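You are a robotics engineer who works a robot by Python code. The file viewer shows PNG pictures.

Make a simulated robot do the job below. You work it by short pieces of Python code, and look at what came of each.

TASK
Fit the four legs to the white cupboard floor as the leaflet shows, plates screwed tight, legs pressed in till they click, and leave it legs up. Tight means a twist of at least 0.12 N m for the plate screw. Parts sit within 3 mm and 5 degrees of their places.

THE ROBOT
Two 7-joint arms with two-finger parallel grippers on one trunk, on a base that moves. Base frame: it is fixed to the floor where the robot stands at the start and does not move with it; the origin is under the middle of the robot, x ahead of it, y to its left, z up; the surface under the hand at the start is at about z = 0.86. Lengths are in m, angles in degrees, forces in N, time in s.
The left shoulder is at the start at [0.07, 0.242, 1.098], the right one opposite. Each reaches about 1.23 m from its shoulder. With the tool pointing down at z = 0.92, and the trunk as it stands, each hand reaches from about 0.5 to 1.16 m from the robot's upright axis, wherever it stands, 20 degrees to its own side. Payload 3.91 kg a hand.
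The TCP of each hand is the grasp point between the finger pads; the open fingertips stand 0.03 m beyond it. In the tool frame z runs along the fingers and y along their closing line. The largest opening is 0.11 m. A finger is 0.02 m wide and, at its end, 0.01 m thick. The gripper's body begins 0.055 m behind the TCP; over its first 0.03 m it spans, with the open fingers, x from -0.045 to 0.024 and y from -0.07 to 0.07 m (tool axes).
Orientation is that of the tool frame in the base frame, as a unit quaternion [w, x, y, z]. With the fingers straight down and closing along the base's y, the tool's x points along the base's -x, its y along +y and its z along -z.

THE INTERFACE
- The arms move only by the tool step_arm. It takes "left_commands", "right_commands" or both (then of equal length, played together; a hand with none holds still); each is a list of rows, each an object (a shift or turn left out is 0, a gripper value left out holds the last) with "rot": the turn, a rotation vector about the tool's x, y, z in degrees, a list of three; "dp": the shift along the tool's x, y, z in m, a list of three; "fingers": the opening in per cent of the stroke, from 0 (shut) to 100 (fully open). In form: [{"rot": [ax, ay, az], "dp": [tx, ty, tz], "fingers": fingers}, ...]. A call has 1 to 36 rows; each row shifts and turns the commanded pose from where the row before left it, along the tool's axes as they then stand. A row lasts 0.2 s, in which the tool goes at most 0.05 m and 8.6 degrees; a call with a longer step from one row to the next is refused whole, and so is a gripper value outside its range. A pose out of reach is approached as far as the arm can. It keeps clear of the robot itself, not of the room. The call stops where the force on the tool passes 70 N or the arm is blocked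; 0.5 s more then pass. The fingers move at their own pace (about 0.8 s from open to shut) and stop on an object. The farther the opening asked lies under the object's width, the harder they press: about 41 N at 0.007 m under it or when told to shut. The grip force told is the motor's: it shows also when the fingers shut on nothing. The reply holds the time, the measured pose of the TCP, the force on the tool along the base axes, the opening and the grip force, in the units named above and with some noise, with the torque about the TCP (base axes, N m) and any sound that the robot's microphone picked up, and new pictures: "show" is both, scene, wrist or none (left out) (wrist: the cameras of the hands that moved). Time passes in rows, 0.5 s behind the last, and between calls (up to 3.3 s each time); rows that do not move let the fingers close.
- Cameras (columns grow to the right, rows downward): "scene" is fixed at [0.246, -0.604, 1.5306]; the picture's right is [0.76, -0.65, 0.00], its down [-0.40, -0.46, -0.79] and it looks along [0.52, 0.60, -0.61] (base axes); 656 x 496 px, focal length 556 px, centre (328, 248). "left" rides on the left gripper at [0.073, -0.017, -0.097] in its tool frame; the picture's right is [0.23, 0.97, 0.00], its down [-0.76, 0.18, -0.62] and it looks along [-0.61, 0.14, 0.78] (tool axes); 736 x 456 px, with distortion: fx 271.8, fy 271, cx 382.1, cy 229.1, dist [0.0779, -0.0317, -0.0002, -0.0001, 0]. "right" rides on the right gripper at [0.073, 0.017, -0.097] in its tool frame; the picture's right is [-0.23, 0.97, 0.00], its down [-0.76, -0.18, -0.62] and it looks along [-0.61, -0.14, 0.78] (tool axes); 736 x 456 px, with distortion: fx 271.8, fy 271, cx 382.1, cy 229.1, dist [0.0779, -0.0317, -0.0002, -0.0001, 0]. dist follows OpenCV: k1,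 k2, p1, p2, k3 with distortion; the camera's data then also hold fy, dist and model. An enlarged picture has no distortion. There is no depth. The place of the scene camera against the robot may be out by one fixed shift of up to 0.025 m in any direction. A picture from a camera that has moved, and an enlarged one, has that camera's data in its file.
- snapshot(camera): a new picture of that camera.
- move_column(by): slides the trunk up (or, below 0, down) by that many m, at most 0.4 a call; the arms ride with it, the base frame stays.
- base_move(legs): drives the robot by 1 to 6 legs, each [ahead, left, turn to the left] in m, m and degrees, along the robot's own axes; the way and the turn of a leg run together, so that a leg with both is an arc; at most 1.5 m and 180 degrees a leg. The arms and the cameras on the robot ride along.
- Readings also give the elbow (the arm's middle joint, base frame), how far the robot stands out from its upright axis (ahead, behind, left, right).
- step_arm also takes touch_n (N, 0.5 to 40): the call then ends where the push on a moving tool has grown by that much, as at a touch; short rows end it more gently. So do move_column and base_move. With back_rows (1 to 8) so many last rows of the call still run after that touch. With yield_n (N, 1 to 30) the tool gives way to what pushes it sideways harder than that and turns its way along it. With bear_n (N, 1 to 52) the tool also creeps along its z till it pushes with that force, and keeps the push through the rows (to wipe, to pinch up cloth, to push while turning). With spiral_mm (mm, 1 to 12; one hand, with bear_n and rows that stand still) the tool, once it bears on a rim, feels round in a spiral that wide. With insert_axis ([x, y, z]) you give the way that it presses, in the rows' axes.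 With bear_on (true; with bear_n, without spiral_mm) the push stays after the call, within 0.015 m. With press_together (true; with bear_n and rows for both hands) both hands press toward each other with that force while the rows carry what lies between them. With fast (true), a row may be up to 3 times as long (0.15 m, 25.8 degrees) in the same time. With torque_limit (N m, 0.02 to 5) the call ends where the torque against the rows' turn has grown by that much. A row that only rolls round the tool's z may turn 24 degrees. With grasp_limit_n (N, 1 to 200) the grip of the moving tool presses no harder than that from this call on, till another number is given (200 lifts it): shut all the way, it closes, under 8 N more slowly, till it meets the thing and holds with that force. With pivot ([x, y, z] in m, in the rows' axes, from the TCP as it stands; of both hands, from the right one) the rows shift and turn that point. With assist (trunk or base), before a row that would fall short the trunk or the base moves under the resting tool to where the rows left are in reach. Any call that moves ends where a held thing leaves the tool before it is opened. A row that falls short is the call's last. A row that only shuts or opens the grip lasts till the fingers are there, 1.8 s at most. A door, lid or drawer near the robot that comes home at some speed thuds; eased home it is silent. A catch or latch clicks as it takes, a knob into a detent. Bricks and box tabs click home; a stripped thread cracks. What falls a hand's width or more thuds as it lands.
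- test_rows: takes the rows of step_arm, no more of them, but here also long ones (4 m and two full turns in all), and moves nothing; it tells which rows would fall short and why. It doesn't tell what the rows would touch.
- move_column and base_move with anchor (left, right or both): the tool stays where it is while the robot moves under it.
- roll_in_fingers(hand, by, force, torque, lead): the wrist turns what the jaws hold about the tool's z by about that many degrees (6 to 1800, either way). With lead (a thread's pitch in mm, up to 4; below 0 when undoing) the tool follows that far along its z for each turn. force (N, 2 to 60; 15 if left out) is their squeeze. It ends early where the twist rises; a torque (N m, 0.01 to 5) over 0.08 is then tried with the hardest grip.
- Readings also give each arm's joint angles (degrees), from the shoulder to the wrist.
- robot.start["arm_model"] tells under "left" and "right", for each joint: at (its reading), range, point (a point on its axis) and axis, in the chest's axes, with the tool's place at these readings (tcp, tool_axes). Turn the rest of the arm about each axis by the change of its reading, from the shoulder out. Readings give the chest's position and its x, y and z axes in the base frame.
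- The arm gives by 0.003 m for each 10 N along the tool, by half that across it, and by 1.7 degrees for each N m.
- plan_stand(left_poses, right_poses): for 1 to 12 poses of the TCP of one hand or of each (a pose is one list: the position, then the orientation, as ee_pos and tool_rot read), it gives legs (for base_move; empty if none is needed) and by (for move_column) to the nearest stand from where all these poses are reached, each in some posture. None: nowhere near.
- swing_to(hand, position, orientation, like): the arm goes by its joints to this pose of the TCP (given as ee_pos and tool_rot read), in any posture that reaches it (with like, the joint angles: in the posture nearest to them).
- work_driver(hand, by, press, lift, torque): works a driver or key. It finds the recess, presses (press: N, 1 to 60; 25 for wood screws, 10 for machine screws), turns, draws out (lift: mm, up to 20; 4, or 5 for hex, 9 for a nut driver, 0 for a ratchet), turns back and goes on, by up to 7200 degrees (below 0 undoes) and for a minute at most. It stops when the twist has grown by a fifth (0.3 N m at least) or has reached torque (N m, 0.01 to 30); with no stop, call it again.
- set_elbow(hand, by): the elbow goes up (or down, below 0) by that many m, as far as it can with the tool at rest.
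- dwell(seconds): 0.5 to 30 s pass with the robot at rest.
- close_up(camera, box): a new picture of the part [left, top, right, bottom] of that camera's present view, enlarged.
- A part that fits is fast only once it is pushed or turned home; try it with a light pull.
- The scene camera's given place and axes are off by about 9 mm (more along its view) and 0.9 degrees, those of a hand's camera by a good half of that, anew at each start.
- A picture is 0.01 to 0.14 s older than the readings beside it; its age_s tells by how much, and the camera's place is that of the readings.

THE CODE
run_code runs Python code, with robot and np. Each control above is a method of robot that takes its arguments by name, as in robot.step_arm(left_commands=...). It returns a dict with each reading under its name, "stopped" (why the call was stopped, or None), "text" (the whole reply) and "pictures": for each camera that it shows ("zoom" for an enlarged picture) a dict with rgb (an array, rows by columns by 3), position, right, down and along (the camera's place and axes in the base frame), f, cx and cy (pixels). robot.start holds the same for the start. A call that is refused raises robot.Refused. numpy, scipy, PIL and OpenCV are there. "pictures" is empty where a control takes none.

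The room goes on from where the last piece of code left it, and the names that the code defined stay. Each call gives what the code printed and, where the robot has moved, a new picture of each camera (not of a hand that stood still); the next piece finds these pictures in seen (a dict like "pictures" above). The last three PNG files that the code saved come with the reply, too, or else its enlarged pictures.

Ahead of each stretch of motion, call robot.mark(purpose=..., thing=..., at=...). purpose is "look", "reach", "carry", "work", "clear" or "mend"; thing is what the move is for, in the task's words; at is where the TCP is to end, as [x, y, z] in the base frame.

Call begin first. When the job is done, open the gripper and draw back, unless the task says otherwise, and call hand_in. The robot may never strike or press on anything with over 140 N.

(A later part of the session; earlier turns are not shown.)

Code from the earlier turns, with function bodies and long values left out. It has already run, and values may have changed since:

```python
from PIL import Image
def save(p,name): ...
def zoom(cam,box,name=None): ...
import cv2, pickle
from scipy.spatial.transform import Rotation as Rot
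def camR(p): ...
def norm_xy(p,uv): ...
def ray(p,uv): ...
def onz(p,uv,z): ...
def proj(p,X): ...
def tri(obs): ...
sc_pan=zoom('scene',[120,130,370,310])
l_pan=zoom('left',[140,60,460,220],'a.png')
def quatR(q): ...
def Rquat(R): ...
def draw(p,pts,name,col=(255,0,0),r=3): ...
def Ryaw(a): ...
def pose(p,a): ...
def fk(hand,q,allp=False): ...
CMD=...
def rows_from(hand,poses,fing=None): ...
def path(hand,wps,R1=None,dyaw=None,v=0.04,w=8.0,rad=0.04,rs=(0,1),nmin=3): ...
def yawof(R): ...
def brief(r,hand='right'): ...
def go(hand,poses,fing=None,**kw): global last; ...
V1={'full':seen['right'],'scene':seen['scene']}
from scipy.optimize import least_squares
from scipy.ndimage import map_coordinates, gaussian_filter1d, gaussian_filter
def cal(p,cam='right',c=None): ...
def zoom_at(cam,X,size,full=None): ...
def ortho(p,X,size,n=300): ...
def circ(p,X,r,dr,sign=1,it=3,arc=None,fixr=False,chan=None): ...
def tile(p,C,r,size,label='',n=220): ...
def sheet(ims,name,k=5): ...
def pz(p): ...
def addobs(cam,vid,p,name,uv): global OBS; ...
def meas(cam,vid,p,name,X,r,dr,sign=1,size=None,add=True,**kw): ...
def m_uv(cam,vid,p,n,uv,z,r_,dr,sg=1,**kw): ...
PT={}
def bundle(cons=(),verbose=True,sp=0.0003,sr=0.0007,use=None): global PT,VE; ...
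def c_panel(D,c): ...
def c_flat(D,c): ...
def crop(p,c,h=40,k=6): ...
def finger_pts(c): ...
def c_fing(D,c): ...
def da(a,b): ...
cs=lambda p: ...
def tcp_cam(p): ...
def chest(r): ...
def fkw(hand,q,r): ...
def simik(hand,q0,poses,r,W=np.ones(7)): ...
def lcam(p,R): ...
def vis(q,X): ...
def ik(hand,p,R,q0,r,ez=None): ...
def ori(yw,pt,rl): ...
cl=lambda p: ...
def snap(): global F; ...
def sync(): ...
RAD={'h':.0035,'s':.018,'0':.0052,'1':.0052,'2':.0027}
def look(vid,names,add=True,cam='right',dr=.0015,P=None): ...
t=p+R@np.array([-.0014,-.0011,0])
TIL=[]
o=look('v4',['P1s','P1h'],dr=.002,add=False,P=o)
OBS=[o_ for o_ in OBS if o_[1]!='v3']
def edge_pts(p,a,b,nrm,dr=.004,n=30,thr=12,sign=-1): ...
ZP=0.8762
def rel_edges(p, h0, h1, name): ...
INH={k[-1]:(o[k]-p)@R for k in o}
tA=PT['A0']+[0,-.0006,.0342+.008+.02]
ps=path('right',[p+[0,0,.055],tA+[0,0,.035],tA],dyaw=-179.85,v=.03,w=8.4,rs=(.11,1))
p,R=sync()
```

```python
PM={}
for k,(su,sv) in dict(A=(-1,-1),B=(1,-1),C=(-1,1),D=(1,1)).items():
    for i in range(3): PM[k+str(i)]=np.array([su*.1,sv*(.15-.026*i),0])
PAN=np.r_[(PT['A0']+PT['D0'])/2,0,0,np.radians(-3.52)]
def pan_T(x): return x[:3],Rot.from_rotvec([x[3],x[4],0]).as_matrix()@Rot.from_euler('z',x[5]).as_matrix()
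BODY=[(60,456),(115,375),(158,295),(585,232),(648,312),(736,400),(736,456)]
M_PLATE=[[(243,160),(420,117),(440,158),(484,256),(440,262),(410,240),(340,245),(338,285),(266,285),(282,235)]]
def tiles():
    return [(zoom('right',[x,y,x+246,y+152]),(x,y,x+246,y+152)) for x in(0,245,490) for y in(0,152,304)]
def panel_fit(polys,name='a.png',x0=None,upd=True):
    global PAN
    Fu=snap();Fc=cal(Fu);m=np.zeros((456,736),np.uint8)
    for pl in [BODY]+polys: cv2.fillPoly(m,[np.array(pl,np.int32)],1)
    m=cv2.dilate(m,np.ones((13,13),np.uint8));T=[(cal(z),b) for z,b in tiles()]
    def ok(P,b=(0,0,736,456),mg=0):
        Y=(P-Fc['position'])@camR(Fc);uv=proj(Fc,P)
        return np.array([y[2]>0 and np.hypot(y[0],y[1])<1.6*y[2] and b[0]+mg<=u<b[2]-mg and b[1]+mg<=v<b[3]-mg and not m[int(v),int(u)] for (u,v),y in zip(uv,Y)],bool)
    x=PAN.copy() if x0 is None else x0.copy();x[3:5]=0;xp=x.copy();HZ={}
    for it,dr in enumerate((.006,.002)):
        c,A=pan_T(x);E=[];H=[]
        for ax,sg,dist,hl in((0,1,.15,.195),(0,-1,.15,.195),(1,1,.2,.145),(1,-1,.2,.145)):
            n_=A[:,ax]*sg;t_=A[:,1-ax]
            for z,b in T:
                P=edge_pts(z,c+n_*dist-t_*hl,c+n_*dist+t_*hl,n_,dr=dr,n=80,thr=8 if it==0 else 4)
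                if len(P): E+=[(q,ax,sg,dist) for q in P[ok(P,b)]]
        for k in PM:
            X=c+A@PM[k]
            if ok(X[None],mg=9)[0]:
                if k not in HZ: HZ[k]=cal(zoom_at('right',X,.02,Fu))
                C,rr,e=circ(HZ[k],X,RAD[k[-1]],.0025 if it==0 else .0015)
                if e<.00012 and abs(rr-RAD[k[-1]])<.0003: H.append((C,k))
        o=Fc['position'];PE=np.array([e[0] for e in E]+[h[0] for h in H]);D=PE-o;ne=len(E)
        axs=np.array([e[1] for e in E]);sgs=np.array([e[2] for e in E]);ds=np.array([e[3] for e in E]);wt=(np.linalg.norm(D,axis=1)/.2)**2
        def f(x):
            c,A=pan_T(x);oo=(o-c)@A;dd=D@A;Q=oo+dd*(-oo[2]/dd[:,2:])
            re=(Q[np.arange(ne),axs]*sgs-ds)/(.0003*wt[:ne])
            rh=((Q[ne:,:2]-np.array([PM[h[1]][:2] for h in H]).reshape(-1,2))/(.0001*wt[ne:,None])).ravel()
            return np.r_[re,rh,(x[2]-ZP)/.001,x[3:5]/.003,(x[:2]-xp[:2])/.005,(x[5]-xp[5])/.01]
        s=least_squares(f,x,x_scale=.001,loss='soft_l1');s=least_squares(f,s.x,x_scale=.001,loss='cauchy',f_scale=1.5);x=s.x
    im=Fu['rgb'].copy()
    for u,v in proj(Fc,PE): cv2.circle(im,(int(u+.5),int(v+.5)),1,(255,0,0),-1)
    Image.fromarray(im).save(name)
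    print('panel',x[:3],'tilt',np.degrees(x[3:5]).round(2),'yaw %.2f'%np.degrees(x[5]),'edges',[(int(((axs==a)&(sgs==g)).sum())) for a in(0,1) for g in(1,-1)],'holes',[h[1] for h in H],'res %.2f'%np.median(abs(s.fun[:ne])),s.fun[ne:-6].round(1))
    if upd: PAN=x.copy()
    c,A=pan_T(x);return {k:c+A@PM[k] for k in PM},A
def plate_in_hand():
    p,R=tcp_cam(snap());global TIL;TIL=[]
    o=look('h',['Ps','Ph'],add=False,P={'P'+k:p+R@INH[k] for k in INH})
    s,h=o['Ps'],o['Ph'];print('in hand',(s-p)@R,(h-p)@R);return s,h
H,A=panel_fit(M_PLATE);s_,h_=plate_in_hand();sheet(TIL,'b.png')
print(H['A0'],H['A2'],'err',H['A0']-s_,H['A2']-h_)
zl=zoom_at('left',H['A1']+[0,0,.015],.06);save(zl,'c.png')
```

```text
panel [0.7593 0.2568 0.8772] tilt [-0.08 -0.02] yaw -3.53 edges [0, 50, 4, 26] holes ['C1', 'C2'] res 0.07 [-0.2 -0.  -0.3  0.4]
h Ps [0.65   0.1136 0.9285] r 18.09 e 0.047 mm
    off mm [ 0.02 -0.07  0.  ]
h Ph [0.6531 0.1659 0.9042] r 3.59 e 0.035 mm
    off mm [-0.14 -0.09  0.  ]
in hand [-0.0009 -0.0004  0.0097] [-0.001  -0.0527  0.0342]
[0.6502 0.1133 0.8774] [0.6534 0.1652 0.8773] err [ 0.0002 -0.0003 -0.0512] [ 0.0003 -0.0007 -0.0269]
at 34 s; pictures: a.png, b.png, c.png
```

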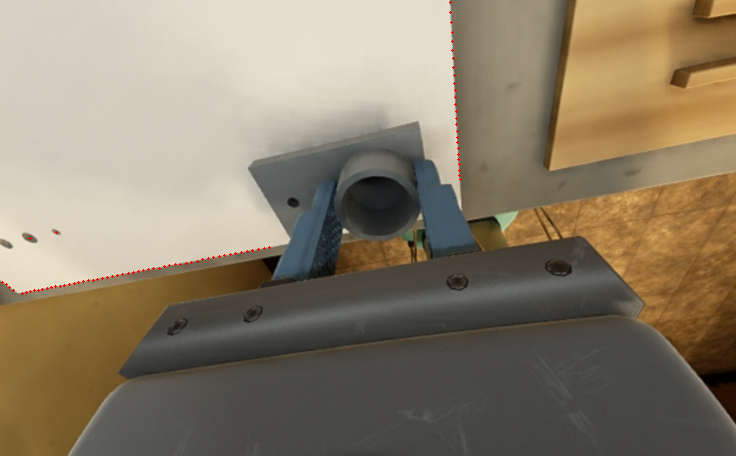

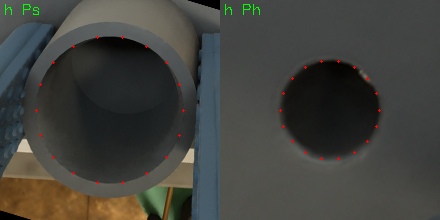

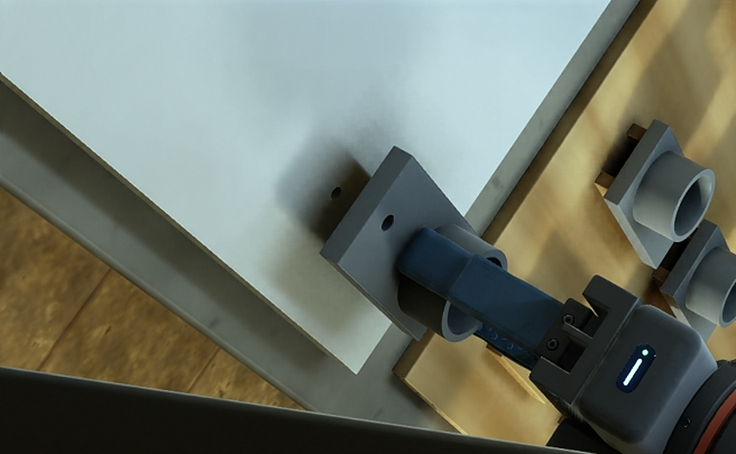

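```python
INH={'s':np.array([-.0005,-.0003,.009]),'h':np.array([-.0005,-.0523,.0334])};RAD['s']=.018
ZP=0.877
robot.mark(purpose='work',thing='first plate, pegs into the cupboard floor',at=[0.651,0.113,0.918])
p,R=CMD['right']
ps=[(p+[0,-.0003,-d],R) for d in (.004,.007,.010,.013,.016,.019,.021,.023)]
r=go('right',ps,touch_n=6);p,R=sync()
zl=zoom_at('left',H['A1']+[0,0,.015],.06);save(zl,'c.png')
```

```text
t 36.1 stop: stopped in row 6 (right hand): the force on the tool changed by as much as was asked; the commanded pose now lies on the row's line, as far along as the tool got | pos [0.6511, 0.1127, 0.9257] cmd [0.6508 0.1128 0.9153] yaw 176.68 z [-0.0018  0.0061 -1.    ] F [-1.6, 1.0, -1.0] T [0.04, 0.1, -0.01] w 0.042 g 41.1 
  q [79.5, 19.7, -91.5, 121.4, -101.5, 90.4, 105.1] elbow [0.7146, -0.3879, 1.1186]
  >> right joints allow a turn about the tool's z of: [70.0, -270.0]
  >> stops so far: 1
  >> stopped in row 6 (right hand): the force on the tool changed by as much as was asked; the commanded pose now lies on the row's line, as far along as the tool got
at [0.6522 0.1126 0.9259] yaw 176.69 z [-0.0005  0.0049 -1.    ]
at 36 s; pictures: scene, right, c.png
```

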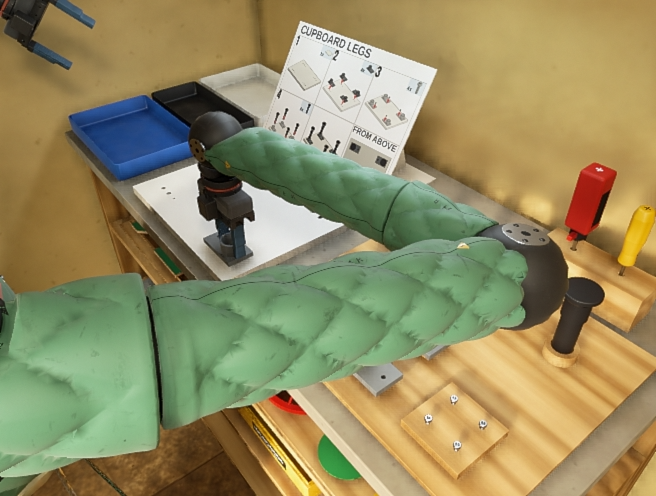

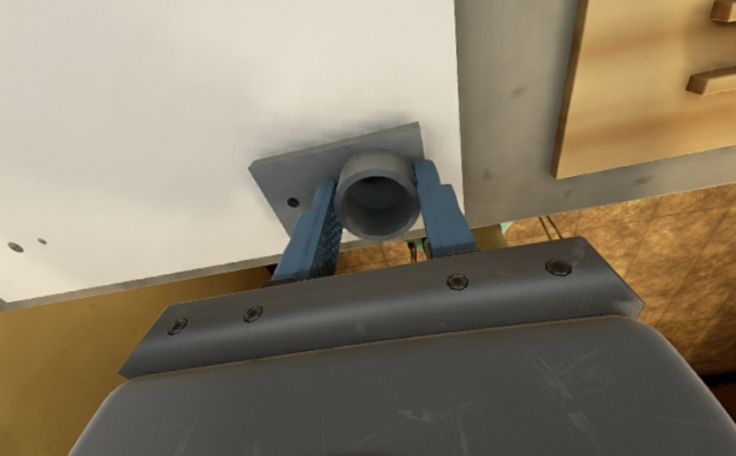

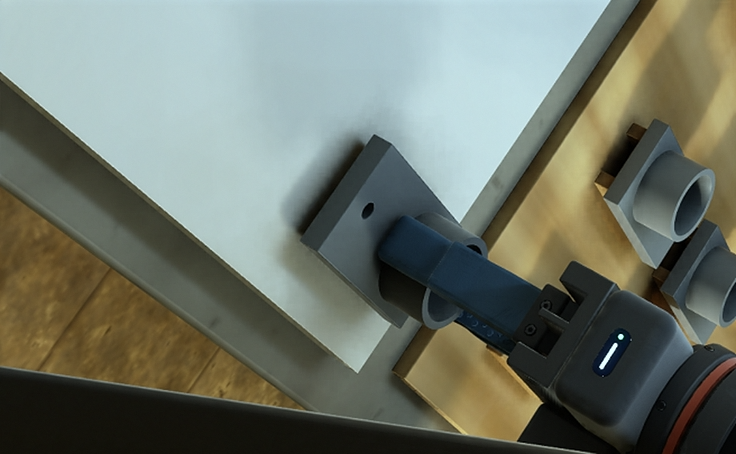

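```python
H,A=panel_fit(M_PLATE);s_,h_=plate_in_hand()
print(H['A0'],H['A2'],'err',H['A0']-s_,H['A2']-h_)
zs=zoom_at('scene',H['A1']+[0,0,.015],.06);save(zs,'c.png')
```

```text
panel [0.7604 0.257  0.8761] tilt [-0.15 -0.02] yaw -3.43 edges [0, 50, 1, 25] holes ['C1', 'C2'] res 0.08 [-0.  -0.1 -0.1  0.1]
h Ps [0.6518 0.1129 0.9169] r 18.00 e 0.032 mm
    off mm [ 0.09 -0.01  0.  ]
h Ph [0.6546 0.1649 0.8928] r 3.57 e 0.033 mm
    off mm [-0.04 -0.03  0.  ]
in hand [-0.0004 -0.0003  0.009 ] [-0.0005 -0.0523  0.0334]
[0.6516 0.1133 0.8764] [0.6547 0.1652 0.8763] err [-0.0001  0.0004 -0.0405] [ 0.0001  0.0003 -0.0165]
at 36 s; pictures: a.png, c.png
```

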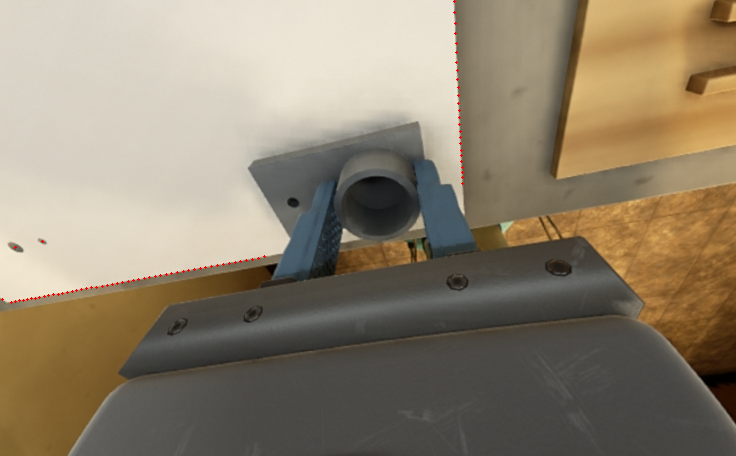

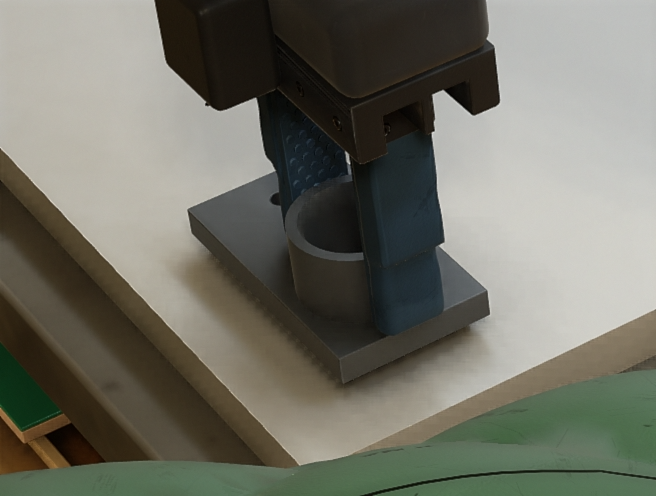

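```python
r=robot.step_arm(right_commands=[{}]*6,bear_n=30,spiral_mm=2);brief(r);p,R=sync()
H,A=panel_fit(M_PLATE);s_,h_=plate_in_hand()
print(H['A0'],H['A2'],'err',H['A0']-s_,H['A2']-h_)
zs=zoom_at('scene',H['A1']+[0,0,.015],.06);save(zs,'c.png')
```

```text
t 43.6 stop: stopped in row 6 (right hand): it sank and bears again, or is held from two sides; the commanded pose is now the measured one | pos [0.6517, 0.1137, 0.9193] cmd [0.6522 0.1126 0.9259] yaw 176.68 z [ 0.0059 -0.0022 -1.    ] F [-0.1, 0.5, 2.4] T [-0.04, -0.07, 0.0] w 0.042 g 41.0 
  q [79.0, 19.5, -91.8, 121.3, -102.4, 90.8, 105.2] elbow [0.7097, -0.385, 1.1148]
  >> left_mean force: [-0.09, 0.0, -0.11]
  >> right_mean force: [0.8, 1.65, 7.67]
  >> right joints allow a turn about the tool's z of: [70.0, -280.0]
  >> the right tool went since the first touch: [0.0001, 0.0003, -0.0002]
  >> stops so far: 1
  >> stopped in row 6 (right hand): it sank and bears again, or is held from two sides; the commanded pose is now the measured one
at [0.6513 0.1137 0.9186] yaw 176.71 z [ 0.0067 -0.0013 -1.    ]
panel [0.7596 0.2574 0.8758] tilt [-0.07 -0.03] yaw -3.39 edges [0, 46, 0, 26] holes ['C2'] res 0.05 [-0.1 -0.1]
h Ps [0.651  0.114  0.9096] r 18.02 e 0.036 mm
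    off mm [ 0.09 -0.03  0.  ]
h Ph [0.6536 0.1662 0.8851] r 3.58 e 0.029 mm
    off mm [-0.49  0.3   0.  ]
in hand [-0.0004 -0.0003  0.009 ] [-0.001  -0.0526  0.0334]
[0.6509 0.1136 0.876 ] [0.6539 0.1655 0.8759] err [-0.0001 -0.0004 -0.0336] [ 0.0004 -0.0007 -0.0093]
at 44 s; pictures: scene, right, a.png, c.png
```

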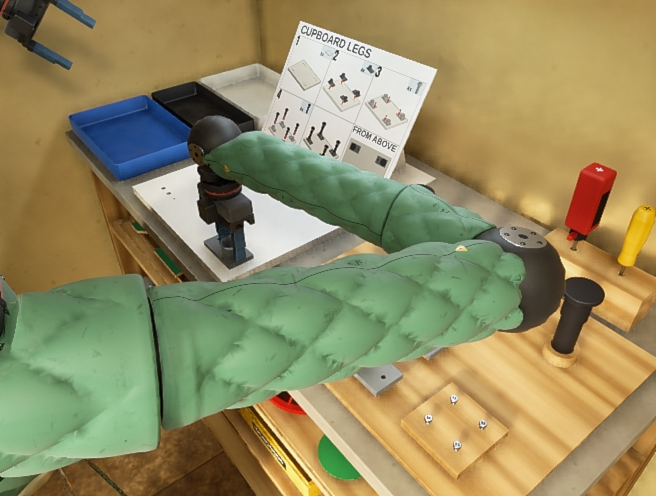

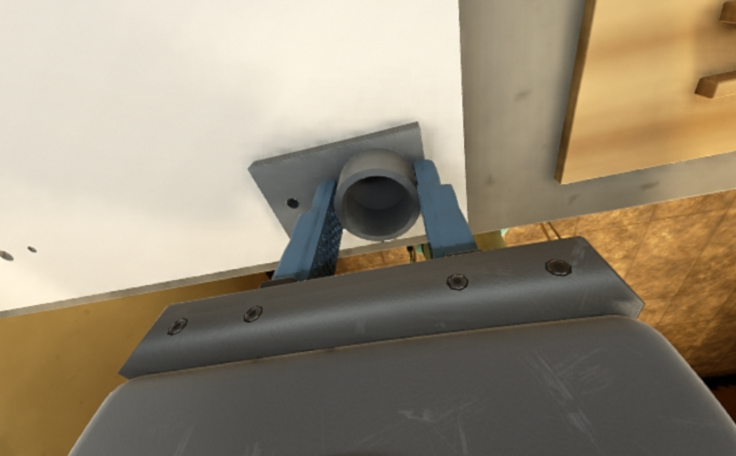

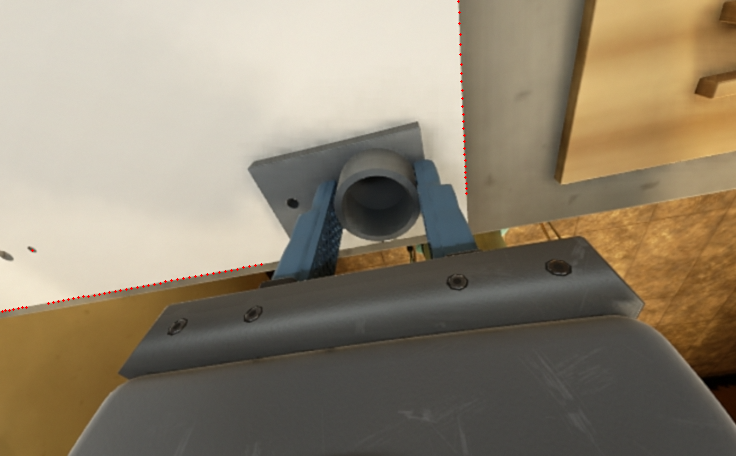

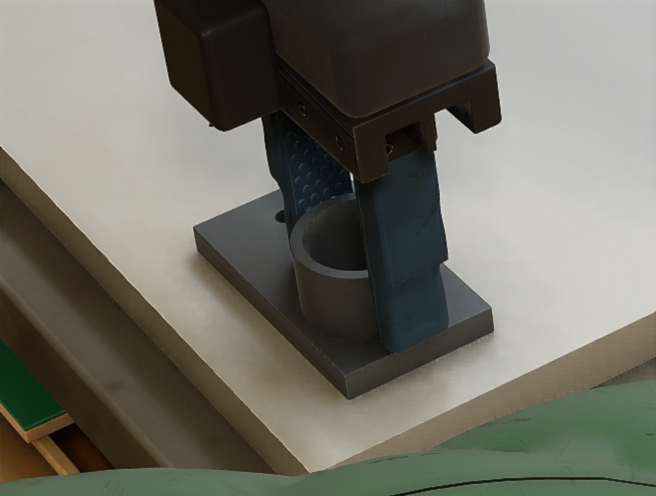

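```python
SEAT={'A':(s_.copy(),h_.copy())}
def hold(n=1): return [(CMD['right'][0].copy(),CMD['right'][1].copy())]*n
g=np.array([0.655,-0.2172,0.9215])
robot.mark(purpose='clear',thing='first plate',at=[float(p[0]),float(p[1]),0.97])
go('right',hold(1),60)
robot.mark(purpose='reach',thing='second plate',at=list(map(float,g)))
ps=path('right',[p+[0,0,.06],g+[0,0,.06],g],R1=Ryaw(176.5),v=.035,rad=.035)
go('right',ps);p,R=sync();TIL=[]
o=look('v5',['P3s'],dr=.003,add=False,P={'P3s':np.array([.655,-.2172,.9127])})
sheet(TIL,'a.png');print((o['P3s']-p)@R)
```

```text
t 44.1 stop: None | pos [0.6507, 0.1127, 0.9184] cmd [0.6513 0.1137 0.9186] yaw 176.79 z [ 0.0059 -0.0042 -1.    ] F [-0.4, -0.2, -0.4] T [-0.01, -0.02, 0.0] w 0.0658 g 0.1 
  q [78.9, 19.6, -91.8, 121.3, -102.4, 90.8, 105.2] elbow [0.7097, -0.385, 1.1148]
  >> left_mean force: [0.06, 0.22, -0.19]
  >> right_mean force: [0.27, -0.02, 0.36]
  >> right joints allow a turn about the tool's z of: [70.0, -280.0]
  >> stops so far: 1
t 47.6 stop: None | pos [0.6515, -0.2184, 0.9202] cmd [ 0.655  -0.2172  0.9215] yaw 176.79 z [ 0.0059 -0.0042 -1.    ] F [0.0, -0.3, -0.3] T [0.0, 0.02, -0.03] w 0.0658 g 0.1 
  q [76.6, 60.2, -89.4, 135.9, -103.1, 87.1, 79.3] elbow [0.4901, -0.6939, 1.1466]
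  >> right joints allow a turn about the tool's z of: [90.0, -250.0]
  >> stops so far: 1
at [ 0.653  -0.2166  0.922 ] yaw 176.59 z [ 0.0051 -0.0037 -1.    ]
v5 P3s [ 0.6534 -0.2157  0.9127] r 18.02 e 0.044 mm
    off mm [-1.59  1.5   0.  ]
[ 0.0003 -0.001   0.0093]
at 48 s; pictures: scene, right, a.png
```

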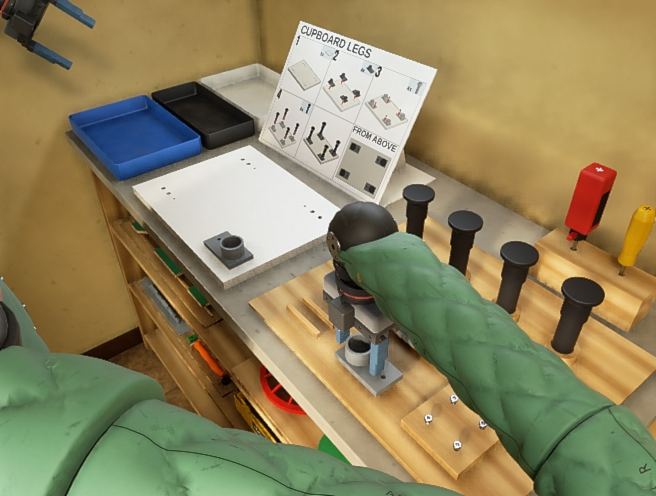

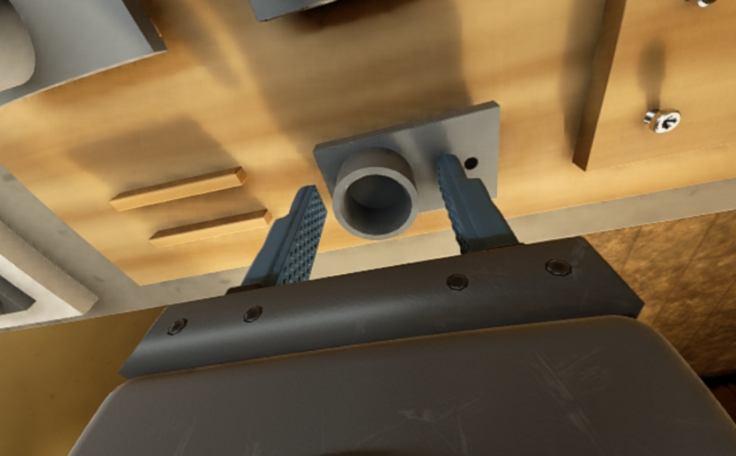

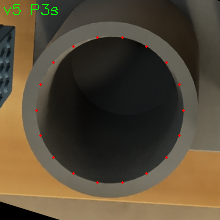

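```python
v5_s1=zoom('right',[600,85,722,161],'c.png')
go('right',hold(1),0);p,R=sync()
INH={'s':np.array([.0003,-.0003,.009]),'h':np.array([.0003,.0517,.0334])}
s_,h_=plate_in_hand()
c,A=pan_T(PAN*[1,1,1,0,0,1]);tB=c+A@PM['B0'];tB[2]=0.936
ps=path('right',[p+[0,0,.065],tB+[0,0,.05],tB],dyaw=176.5+180-yawof(R),v=.03,w=8.4,rs=(.11,.97));print(len(ps))
t_=robot.test_rows(right_commands=rows_from('right',ps))['text'];print(t_)
assert t_.startswith('every row')
robot.mark(purpose='carry',thing='second plate',at=[float(tB[0]),float(tB[1]),0.919])
go('right',ps);p,R=sync()
M_PLATE2=[[(308,145),(497,96),(503,200),(484,256),(440,262),(410,240),(340,245),(338,285),(266,285),(282,235),(315,180)]]
```

```text
t 48.7 stop: None | pos [0.6532, -0.2169, 0.921] cmd [ 0.653  -0.2166  0.922 ] yaw 176.33 z [-0.0041 -0.0019 -1.    ] F [-0.4, 0.5, -0.3] T [0.01, -0.02, 0.03] w 0.0421 g 40.7 
  q [76.5, 60.2, -89.2, 135.6, -102.6, 87.1, 79.5] elbow [0.4885, -0.6917, 1.1461]
  >> left_mean force: [-0.11, 0.21, 0.07]
  >> right_mean force: [0.14, -0.02, -0.06]
  >> right joints allow a turn about the tool's z of: [90.0, -250.0]
  >> stops so far: 1
at [ 0.6543 -0.2165  0.9218] yaw 176.27 z [-0.0036 -0.0013 -1.    ]
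h Ps [ 0.6539 -0.2162  0.9128] r 18.00 e 0.051 mm
    off mm [-0.72  0.06  0.  ]
h Ph [ 0.6501 -0.2687  0.8885] r 3.82 e 0.047 mm
    off mm [-1.06 -0.58  0.  ]
in hand [-0.0004 -0.0003  0.009 ] [-0.0007  0.0524  0.0334]
28
every row is in reach
t 54.9 stop: None | pos [0.8494, 0.1018, 0.9337] cmd [0.8505 0.1018 0.936 ] yaw -3.44 z [ 0.008  -0.0002 -1.    ] F [0.4, 0.4, -0.2] T [0.01, 0.03, 0.01] w 0.0421 g 40.3 
  q [84.2, 19.6, -92.2, 99.1, -96.9, 86.3, -96.6] elbow [0.7194, -0.387, 1.1628]
  >> right joints allow a turn about the tool's z of: [280.0, -70.0]
  >> stops so far: 1
at [0.8504 0.0998 0.9366] yaw -3.59 z [ 0.0084  0.0011 -1.    ]
at 55 s; pictures: scene, right, c.png
```

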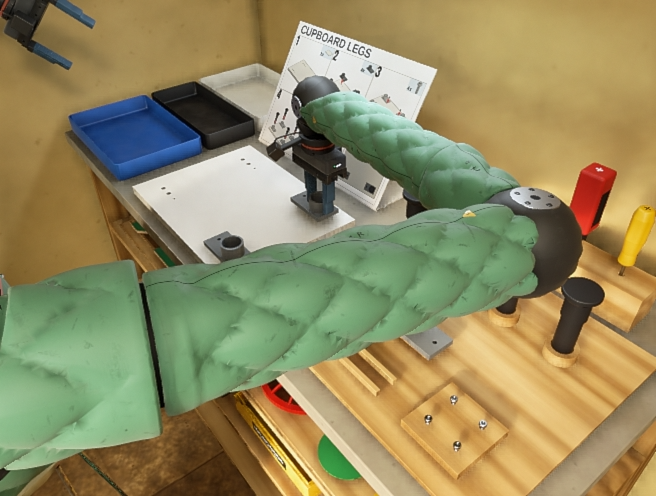

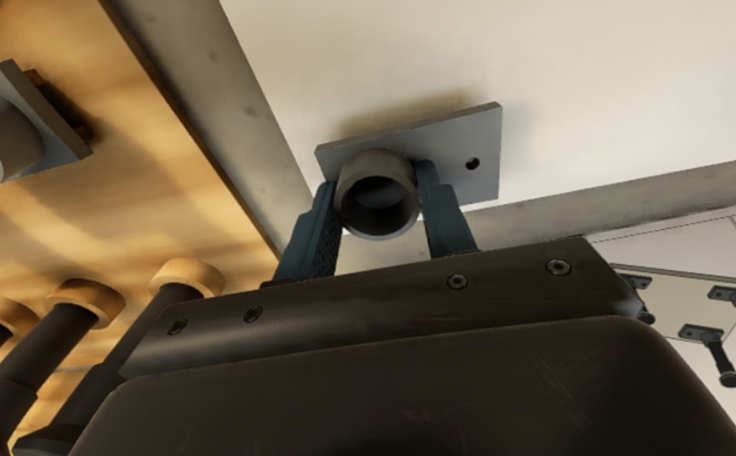

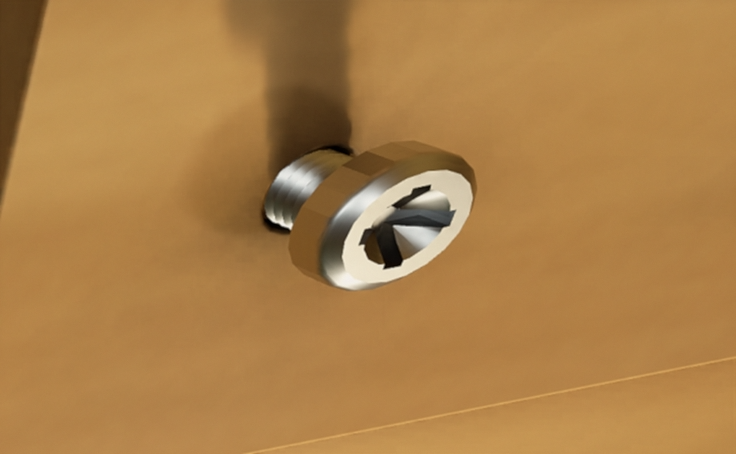

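```python
ZP=.8765
H,A=panel_fit(M_PLATE2);s_,h_=plate_in_hand();sheet(TIL,'b.png')
print(H['B0'],H['B2'],'err',H['B0']-s_,H['B2']-h_)
zl=zoom_at('left',H['B1']+[0,0,.015],.06);save(zl,'c.png')
```

```text
panel [0.762  0.2549 0.8766] tilt [0.1  0.03] yaw -3.48 edges [27, 0, 0, 23] holes [] res 0.10 []
h Ps [0.8508 0.0994 0.9276] r 18.08 e 0.051 mm
    off mm [ 0.64 -0.1   0.  ]
h Ph [0.8545 0.1519 0.9033] r 3.73 e 0.047 mm
    off mm [0.92 0.47 0.  ]
in hand [-0.0003 -0.0004  0.009 ] [-0.0006  0.0522  0.0334]
[0.8527 0.0991 0.8763] [0.8559 0.151  0.8764] err [ 0.002  -0.0003 -0.0513] [ 0.0014 -0.0009 -0.0269]
at 55 s; pictures: a.png, b.png, c.png
```

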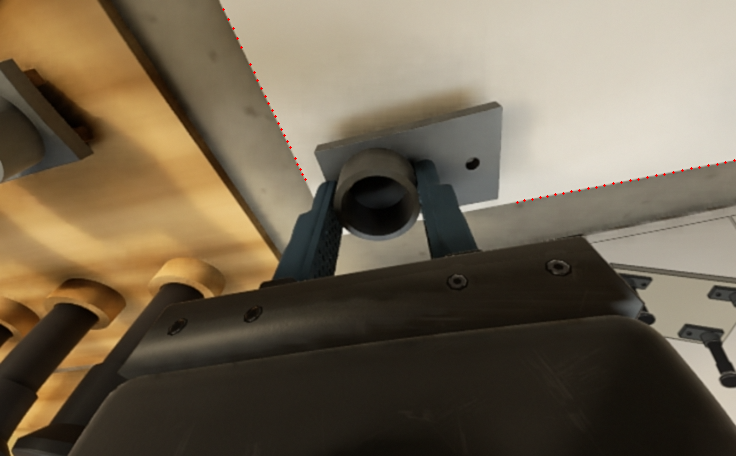

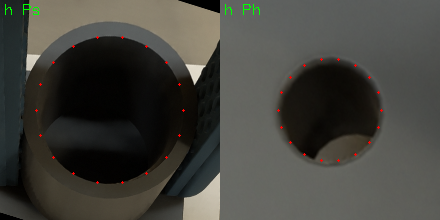

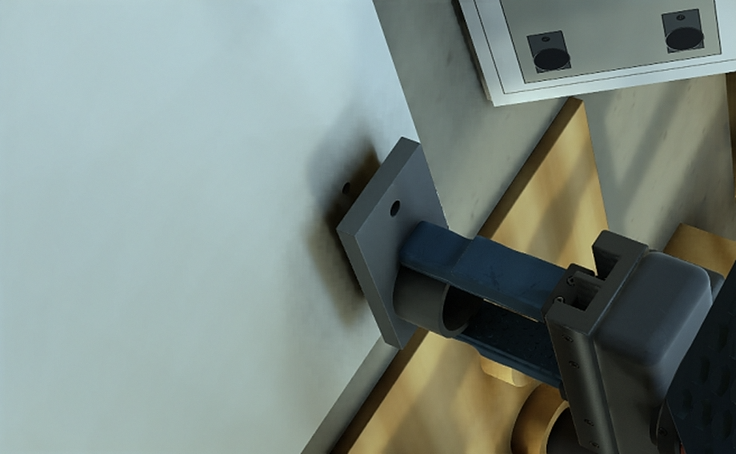

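```python
def lower(dxy,depth,touch=15,first=(.004,.008),step=.003):
    p,R=CMD['right'];ds=list(first)+list(np.arange(first[-1]+step,depth+step*.5,step))
    ps=[(p+np.r_[np.array(dxy)*(0.7 if i==0 else 1),-d],R) for i,d in enumerate(ds)]
    return go('right',ps,touch_n=touch)
robot.mark(purpose='work',thing='second plate, pegs into the cupboard floor',at=[0.852,0.0995,0.918])
r=lower([.0013,-.0004],.026);p,R=sync()
H,A=panel_fit(M_PLATE2);s_,h_=plate_in_hand()
print(H['B0'],H['B2'],'err',H['B0']-s_,H['B2']-h_)
zs=zoom_at('scene',H['B1']+[0,0,.015],.06);save(zs,'c.png')
```

```text
t 57.2 stop: stopped in row 8 (right hand): the force on the tool changed by as much as was asked; the commanded pose now lies on the row's line, as far along as the tool got | pos [0.851, 0.1017, 0.9195] cmd [0.8517 0.0994 0.9106] yaw -3.44 z [ 0.002  -0.0001 -1.    ] F [-1.2, -1.0, 1.7] T [0.0, -0.02, 0.04] w 0.0421 g 41.1 
  q [83.3, 19.3, -92.8, 98.3, -97.4, 85.8, -97.2] elbow [0.717, -0.3835, 1.1555]
  >> right joints allow a turn about the tool's z of: [280.0, -70.0]
  >> stops so far: 1
  >> stopped in row 8 (right hand): the force on the tool changed by as much as was asked; the commanded pose now lies on the row's line, as far along as the tool got
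at [0.8527 0.1005 0.9193] yaw -3.30 z [ 0.0003 -0.0005 -1.    ]
panel [0.7616 0.2551 0.8765] tilt [0.1  0.05] yaw -3.39 edges [26, 0, 0, 23] holes [] res 0.10 []
h Ps [0.853  0.1001 0.9103] r 18.02 e 0.057 mm
    off mm [ 0.6  -0.14  0.  ]
h Ph [0.8563 0.1526 0.8859] r 3.75 e 0.036 mm
    off mm [0.89 0.49 0.  ]
in hand [-0.0003 -0.0004  0.009 ] [-0.0006  0.0522  0.0334]
[0.8526 0.0994 0.8762] [0.8556 0.1513 0.8762] err [-0.0004 -0.0006 -0.0342] [-0.0007 -0.0013 -0.0097]
at 57 s; pictures: scene, right, a.png, c.png
```

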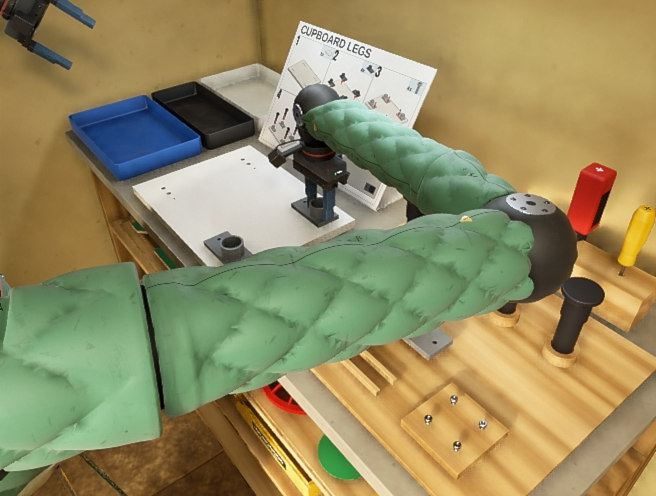

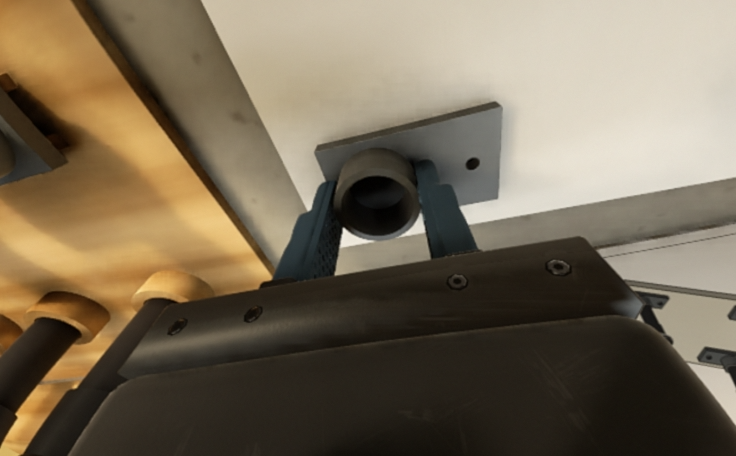

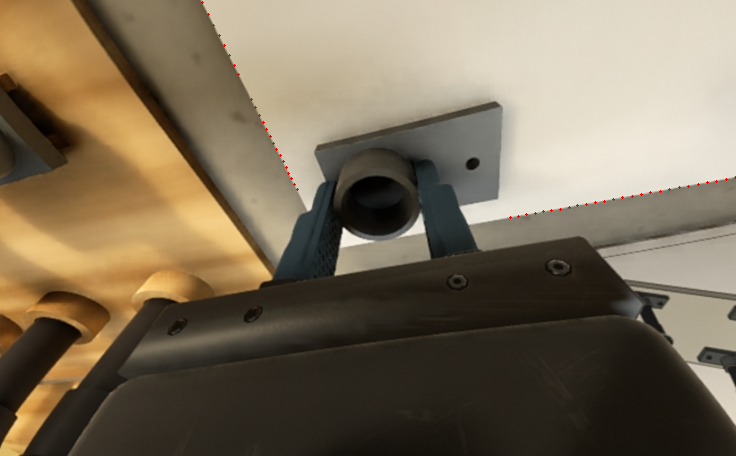

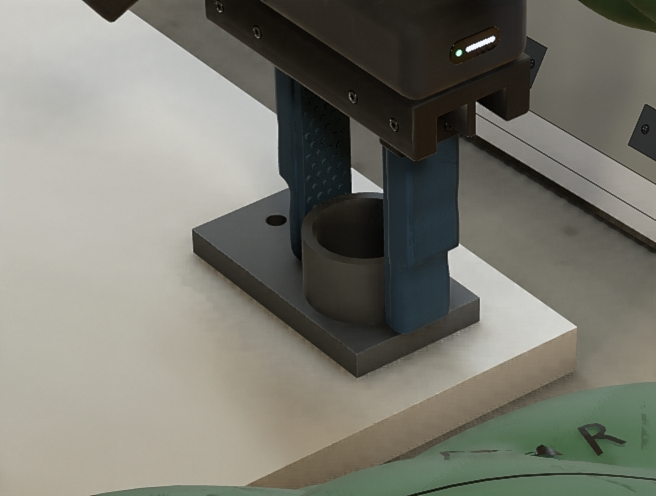

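```python
SEAT['B']=(s_.copy(),h_.copy())
def to_plate(prev,name,xy):
    global TIL
    p,R=CMD['right'];g=np.r_[xy,0.9215]
    robot.mark(purpose='clear',thing=prev,at=[float(p[0]),float(p[1]),0.97])
    go('right',hold(1),60)
    robot.mark(purpose='reach',thing=name,at=list(map(float,g)))
    go('right',path('right',[p+[0,0,.06],g+[0,0,.06],g],R1=Ryaw(-3.5),v=.035,rad=.035));p,R=sync();TIL=[]
    o=look('v',['Ps'],dr=.003,add=False,P={'Ps':np.r_[xy,.9127]});sheet(TIL,'a.png');d=(o['Ps']-p)@R;print(d);return d
d=to_plate('second plate','third plate',[.7685,-.0828])
```

```text
t 57.9 stop: None | pos [0.8506, 0.1007, 0.9189] cmd [0.8527 0.1005 0.9193] yaw -3.32 z [ 0.0061  0.0038 -1.    ] F [-0.8, 0.6, 0.2] T [-0.01, 0.01, -0.03] w 0.0657 g 0.1 
  q [83.2, 19.6, -92.7, 98.6, -97.7, 85.4, -97.1] elbow [0.7155, -0.3869, 1.1516]
  >> left_mean force: [0.29, -0.05, -0.02]
  >> right_mean force: [-0.34, -0.48, 0.38]
  >> right joints allow a turn about the tool's z of: [280.0, -70.0]
  >> stops so far: 1
t 60.6 stop: None | pos [0.7676, -0.0838, 0.9204] cmd [ 0.7685 -0.0828  0.9215] yaw -3.21 z [ 0.0062  0.0058 -1.    ] F [-0.3, -0.4, 0.3] T [-0.01, -0.01, 0.01] w 0.0657 g 0.1 
  q [82.4, 40.8, -93.1, 119.0, -99.6, 85.2, -97.8] elbow [0.628, -0.5683, 1.1586]
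  >> right joints allow a turn about the tool's z of: [270.0, -70.0]
  >> stops so far: 1
at [ 0.7679 -0.0828  0.9216] yaw -3.31 z [ 0.0058  0.0049 -1.    ]
v Ps [ 0.7681 -0.0838  0.9127] r 18.02 e 0.046 mm
    off mm [-0.39 -1.    0.  ]
[-0.0003 -0.001   0.0089]
at 61 s; pictures: scene, right, a.png
```

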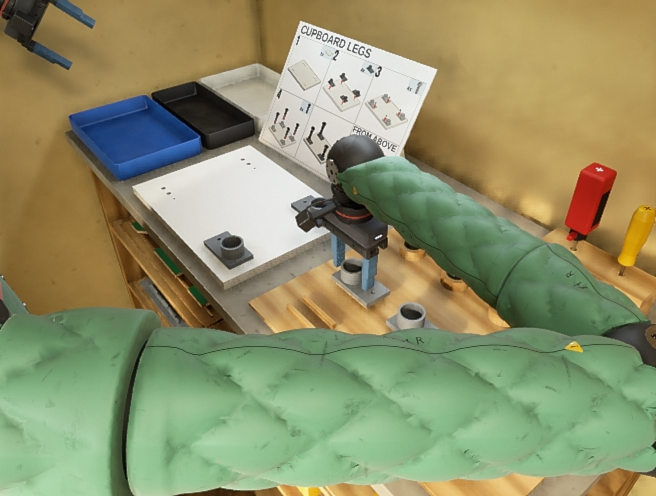

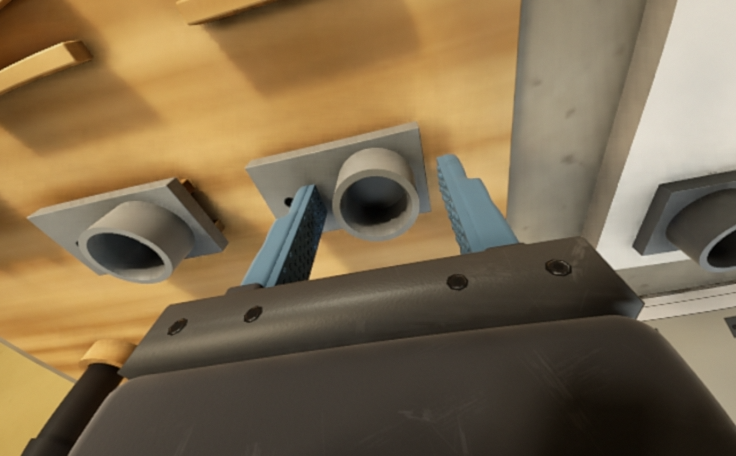

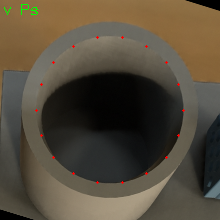

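```python
def carry_plate(name,k):
    global INH
    go('right',hold(1),0);p,R=sync()
    INH={'s':np.array([-.0004,-.0003,.009]),'h':np.array([-.0004,-.0523,.0334])}
    s_,h_=plate_in_hand();d=s_-h_;dy=86.55-np.degrees(np.arctan2(d[1],d[0]))
    c,A=pan_T(PAN*[1,1,1,0,0,1]);t=c+A@PM[k+'0']-(s_-p);t[2]=0.936
    ps=path('right',[p+[0,0,.06],t+[0,0,.045],t],R1=Ryaw(yawof(R)+dy),v=.04)
    t_=robot.test_rows(right_commands=rows_from('right',ps))['text'];print(t_);assert t_.startswith('every row')
    robot.mark(purpose='carry',thing=name,at=[float(t[0]),float(t[1]),0.919])
    go('right',ps);sync()
def check_plate(k,M=M_PLATE):
    H,A=panel_fit(M);s_,h_=plate_in_hand()
    print(H[k+'0'],H[k+'2'],'err',H[k+'0']-s_,H[k+'2']-h_)
    save(zoom_at('left',H[k+'1']+[0,0,.015],.06),'c.png');return H,s_,h_
carry_plate('third plate','D');H,s_,h_=check_plate('D')
```

```text
t 61.8 stop: None | pos [0.7678, -0.0834, 0.9201] cmd [ 0.7679 -0.0828  0.9216] yaw -3.32 z [ 0.002  -0.0001 -1.    ] F [0.1, 0.4, 0.3] T [0.0, -0.01, 0.0] w 0.0417 g 41.0 
  q [82.4, 40.7, -93.2, 118.9, -99.4, 85.4, -97.8] elbow [0.6278, -0.5653, 1.1548]
  >> left_mean force: [-0.16, -0.02, -0.24]
  >> right_mean force: [0.04, -0.28, 0.21]
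  >> right joints allow a turn about the tool's z of: [270.0, -70.0]
  >> stops so far: 1
at [ 0.7686 -0.0824  0.9214] yaw -3.39 z [ 0.0032  0.002  -1.    ]
h Ps [ 0.7685 -0.0829  0.9124] r 17.98 e 0.064 mm
    off mm [-0.53 -0.15  0.  ]
h Ph [ 0.7654 -0.1352  0.8879] r 3.56 e 0.075 mm
    off mm [-0.57 -0.61  0.  ]
in hand [ 0.0001 -0.0005  0.009 ] [ 0.0001 -0.0529  0.0334]
every row is in reach
t 66.1 stop: None | pos [0.8688, 0.4001, 0.933] cmd [0.8704 0.3993 0.936 ] yaw -3.55 z [ 0.0079 -0.0022 -1.    ] F [0.4, 0.2, 0.2] T [0.0, 0.01, 0.03] w 0.0417 g 41.0 
  q [84.0, -12.8, -92.0, 64.0, -95.6, 86.3, -99.2] elbow [0.7144, -0.0884, 1.1623]
  >> right joints allow a turn about the tool's z of: [270.0, -70.0]
  >> stops so far: 1
at [0.8687 0.4    0.9339] yaw -3.71 z [ 0.0052 -0.0014 -1.    ]
panel [0.7594 0.2566 0.8768] tilt [ 0.03 -0.04] yaw -3.52 edges [50, 0, 26, 3] holes [] res 0.06 []
h Ps [0.8688 0.3995 0.9249] r 18.10 e 0.040 mm
    off mm [-0.31 -0.1   0.  ]
h Ph [0.8655 0.3469 0.9006] r 3.72 e 0.058 mm
    off mm [-0.38 -0.78  0.  ]
in hand [-0.0001 -0.0004  0.009 ] [-0.0001 -0.0531  0.0334]
[0.8684 0.4002 0.8769] [0.8652 0.3483 0.8769] err [-0.0003  0.0006 -0.048 ] [-0.0002  0.0013 -0.0237]
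at 66 s; pictures: scene, right, a.png, c.png
```

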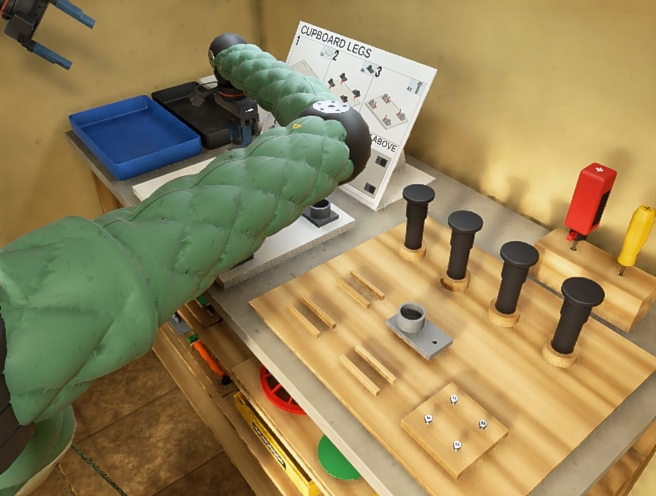

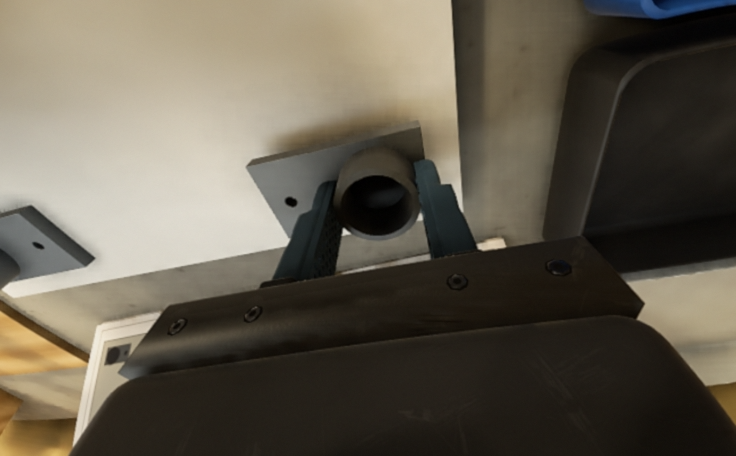

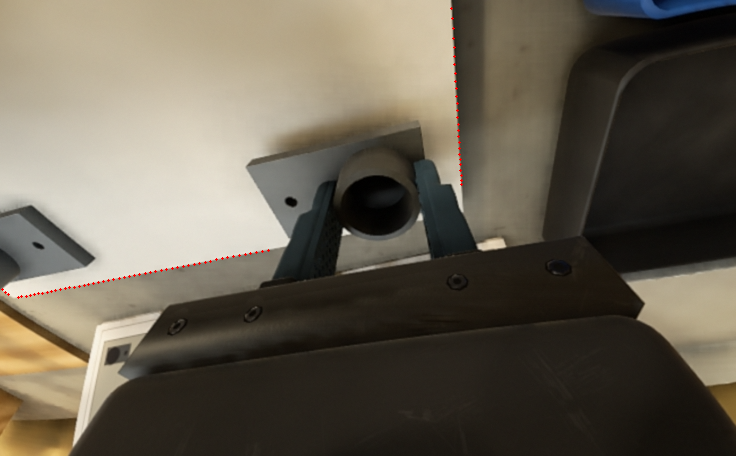

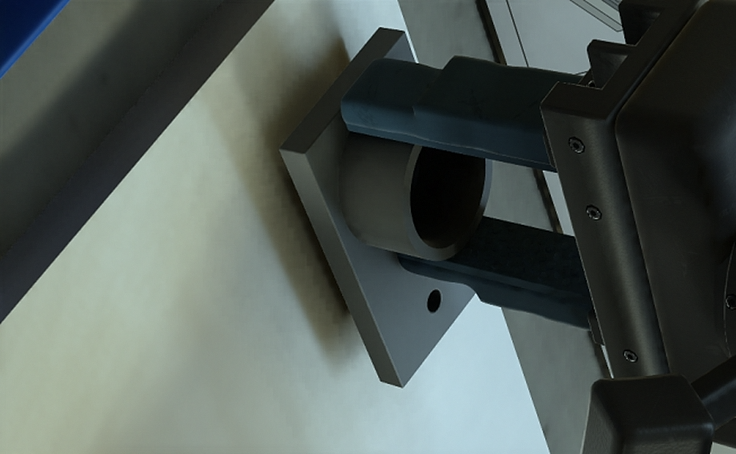

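```python
sc_legs=zoom('scene',[385,170,625,380]);sc_scr2=zoom('scene',[400,380,510,463])
robot.mark(purpose='work',thing='third plate, pegs into the cupboard floor',at=[0.8685,0.4005,0.919])
r=lower([-.0004,.0006],.024);p,R=sync();H,s_,h_=check_plate('D')
```

```text
t 67.7 stop: None | pos [0.8695, 0.399, 0.9187] cmd [0.8683 0.4006 0.9109] yaw -3.55 z [ 0.0041  0.0019 -1.    ] F [3.9, 5.7, 13.6] T [-0.03, 0.17, 0.04] w 0.0417 g 41.1 
  q [83.2, -12.9, -92.6, 63.5, -96.0, 85.5, -99.6] elbow [0.7108, -0.0867, 1.1556]
  >> right joints allow a turn about the tool's z of: [270.0, -70.0]
  >> stops so far: 1
at [0.8695 0.3992 0.9187] yaw -3.57 z [ 0.0041  0.0031 -1.    ]
panel [0.7596 0.2561 0.8765] tilt [ 0.14 -0.04] yaw -3.48 edges [46, 0, 26, 0] holes [] res 0.08 []
h Ps [0.8696 0.3988 0.9097] r 18.08 e 0.057 mm
    off mm [-0.31 -0.06  0.  ]
h Ph [0.8664 0.3463 0.8852] r 3.71 e 0.051 mm
    off mm [-0.4  -0.76  0.  ]
in hand [-0.0001 -0.0004  0.009 ] [-0.     -0.0531  0.0334]
[0.8685 0.3997 0.8769] [0.8654 0.3478 0.8768] err [-0.0011  0.0009 -0.0328] [-0.001   0.0015 -0.0084]
at 68 s; pictures: scene, right, a.png, c.png
```

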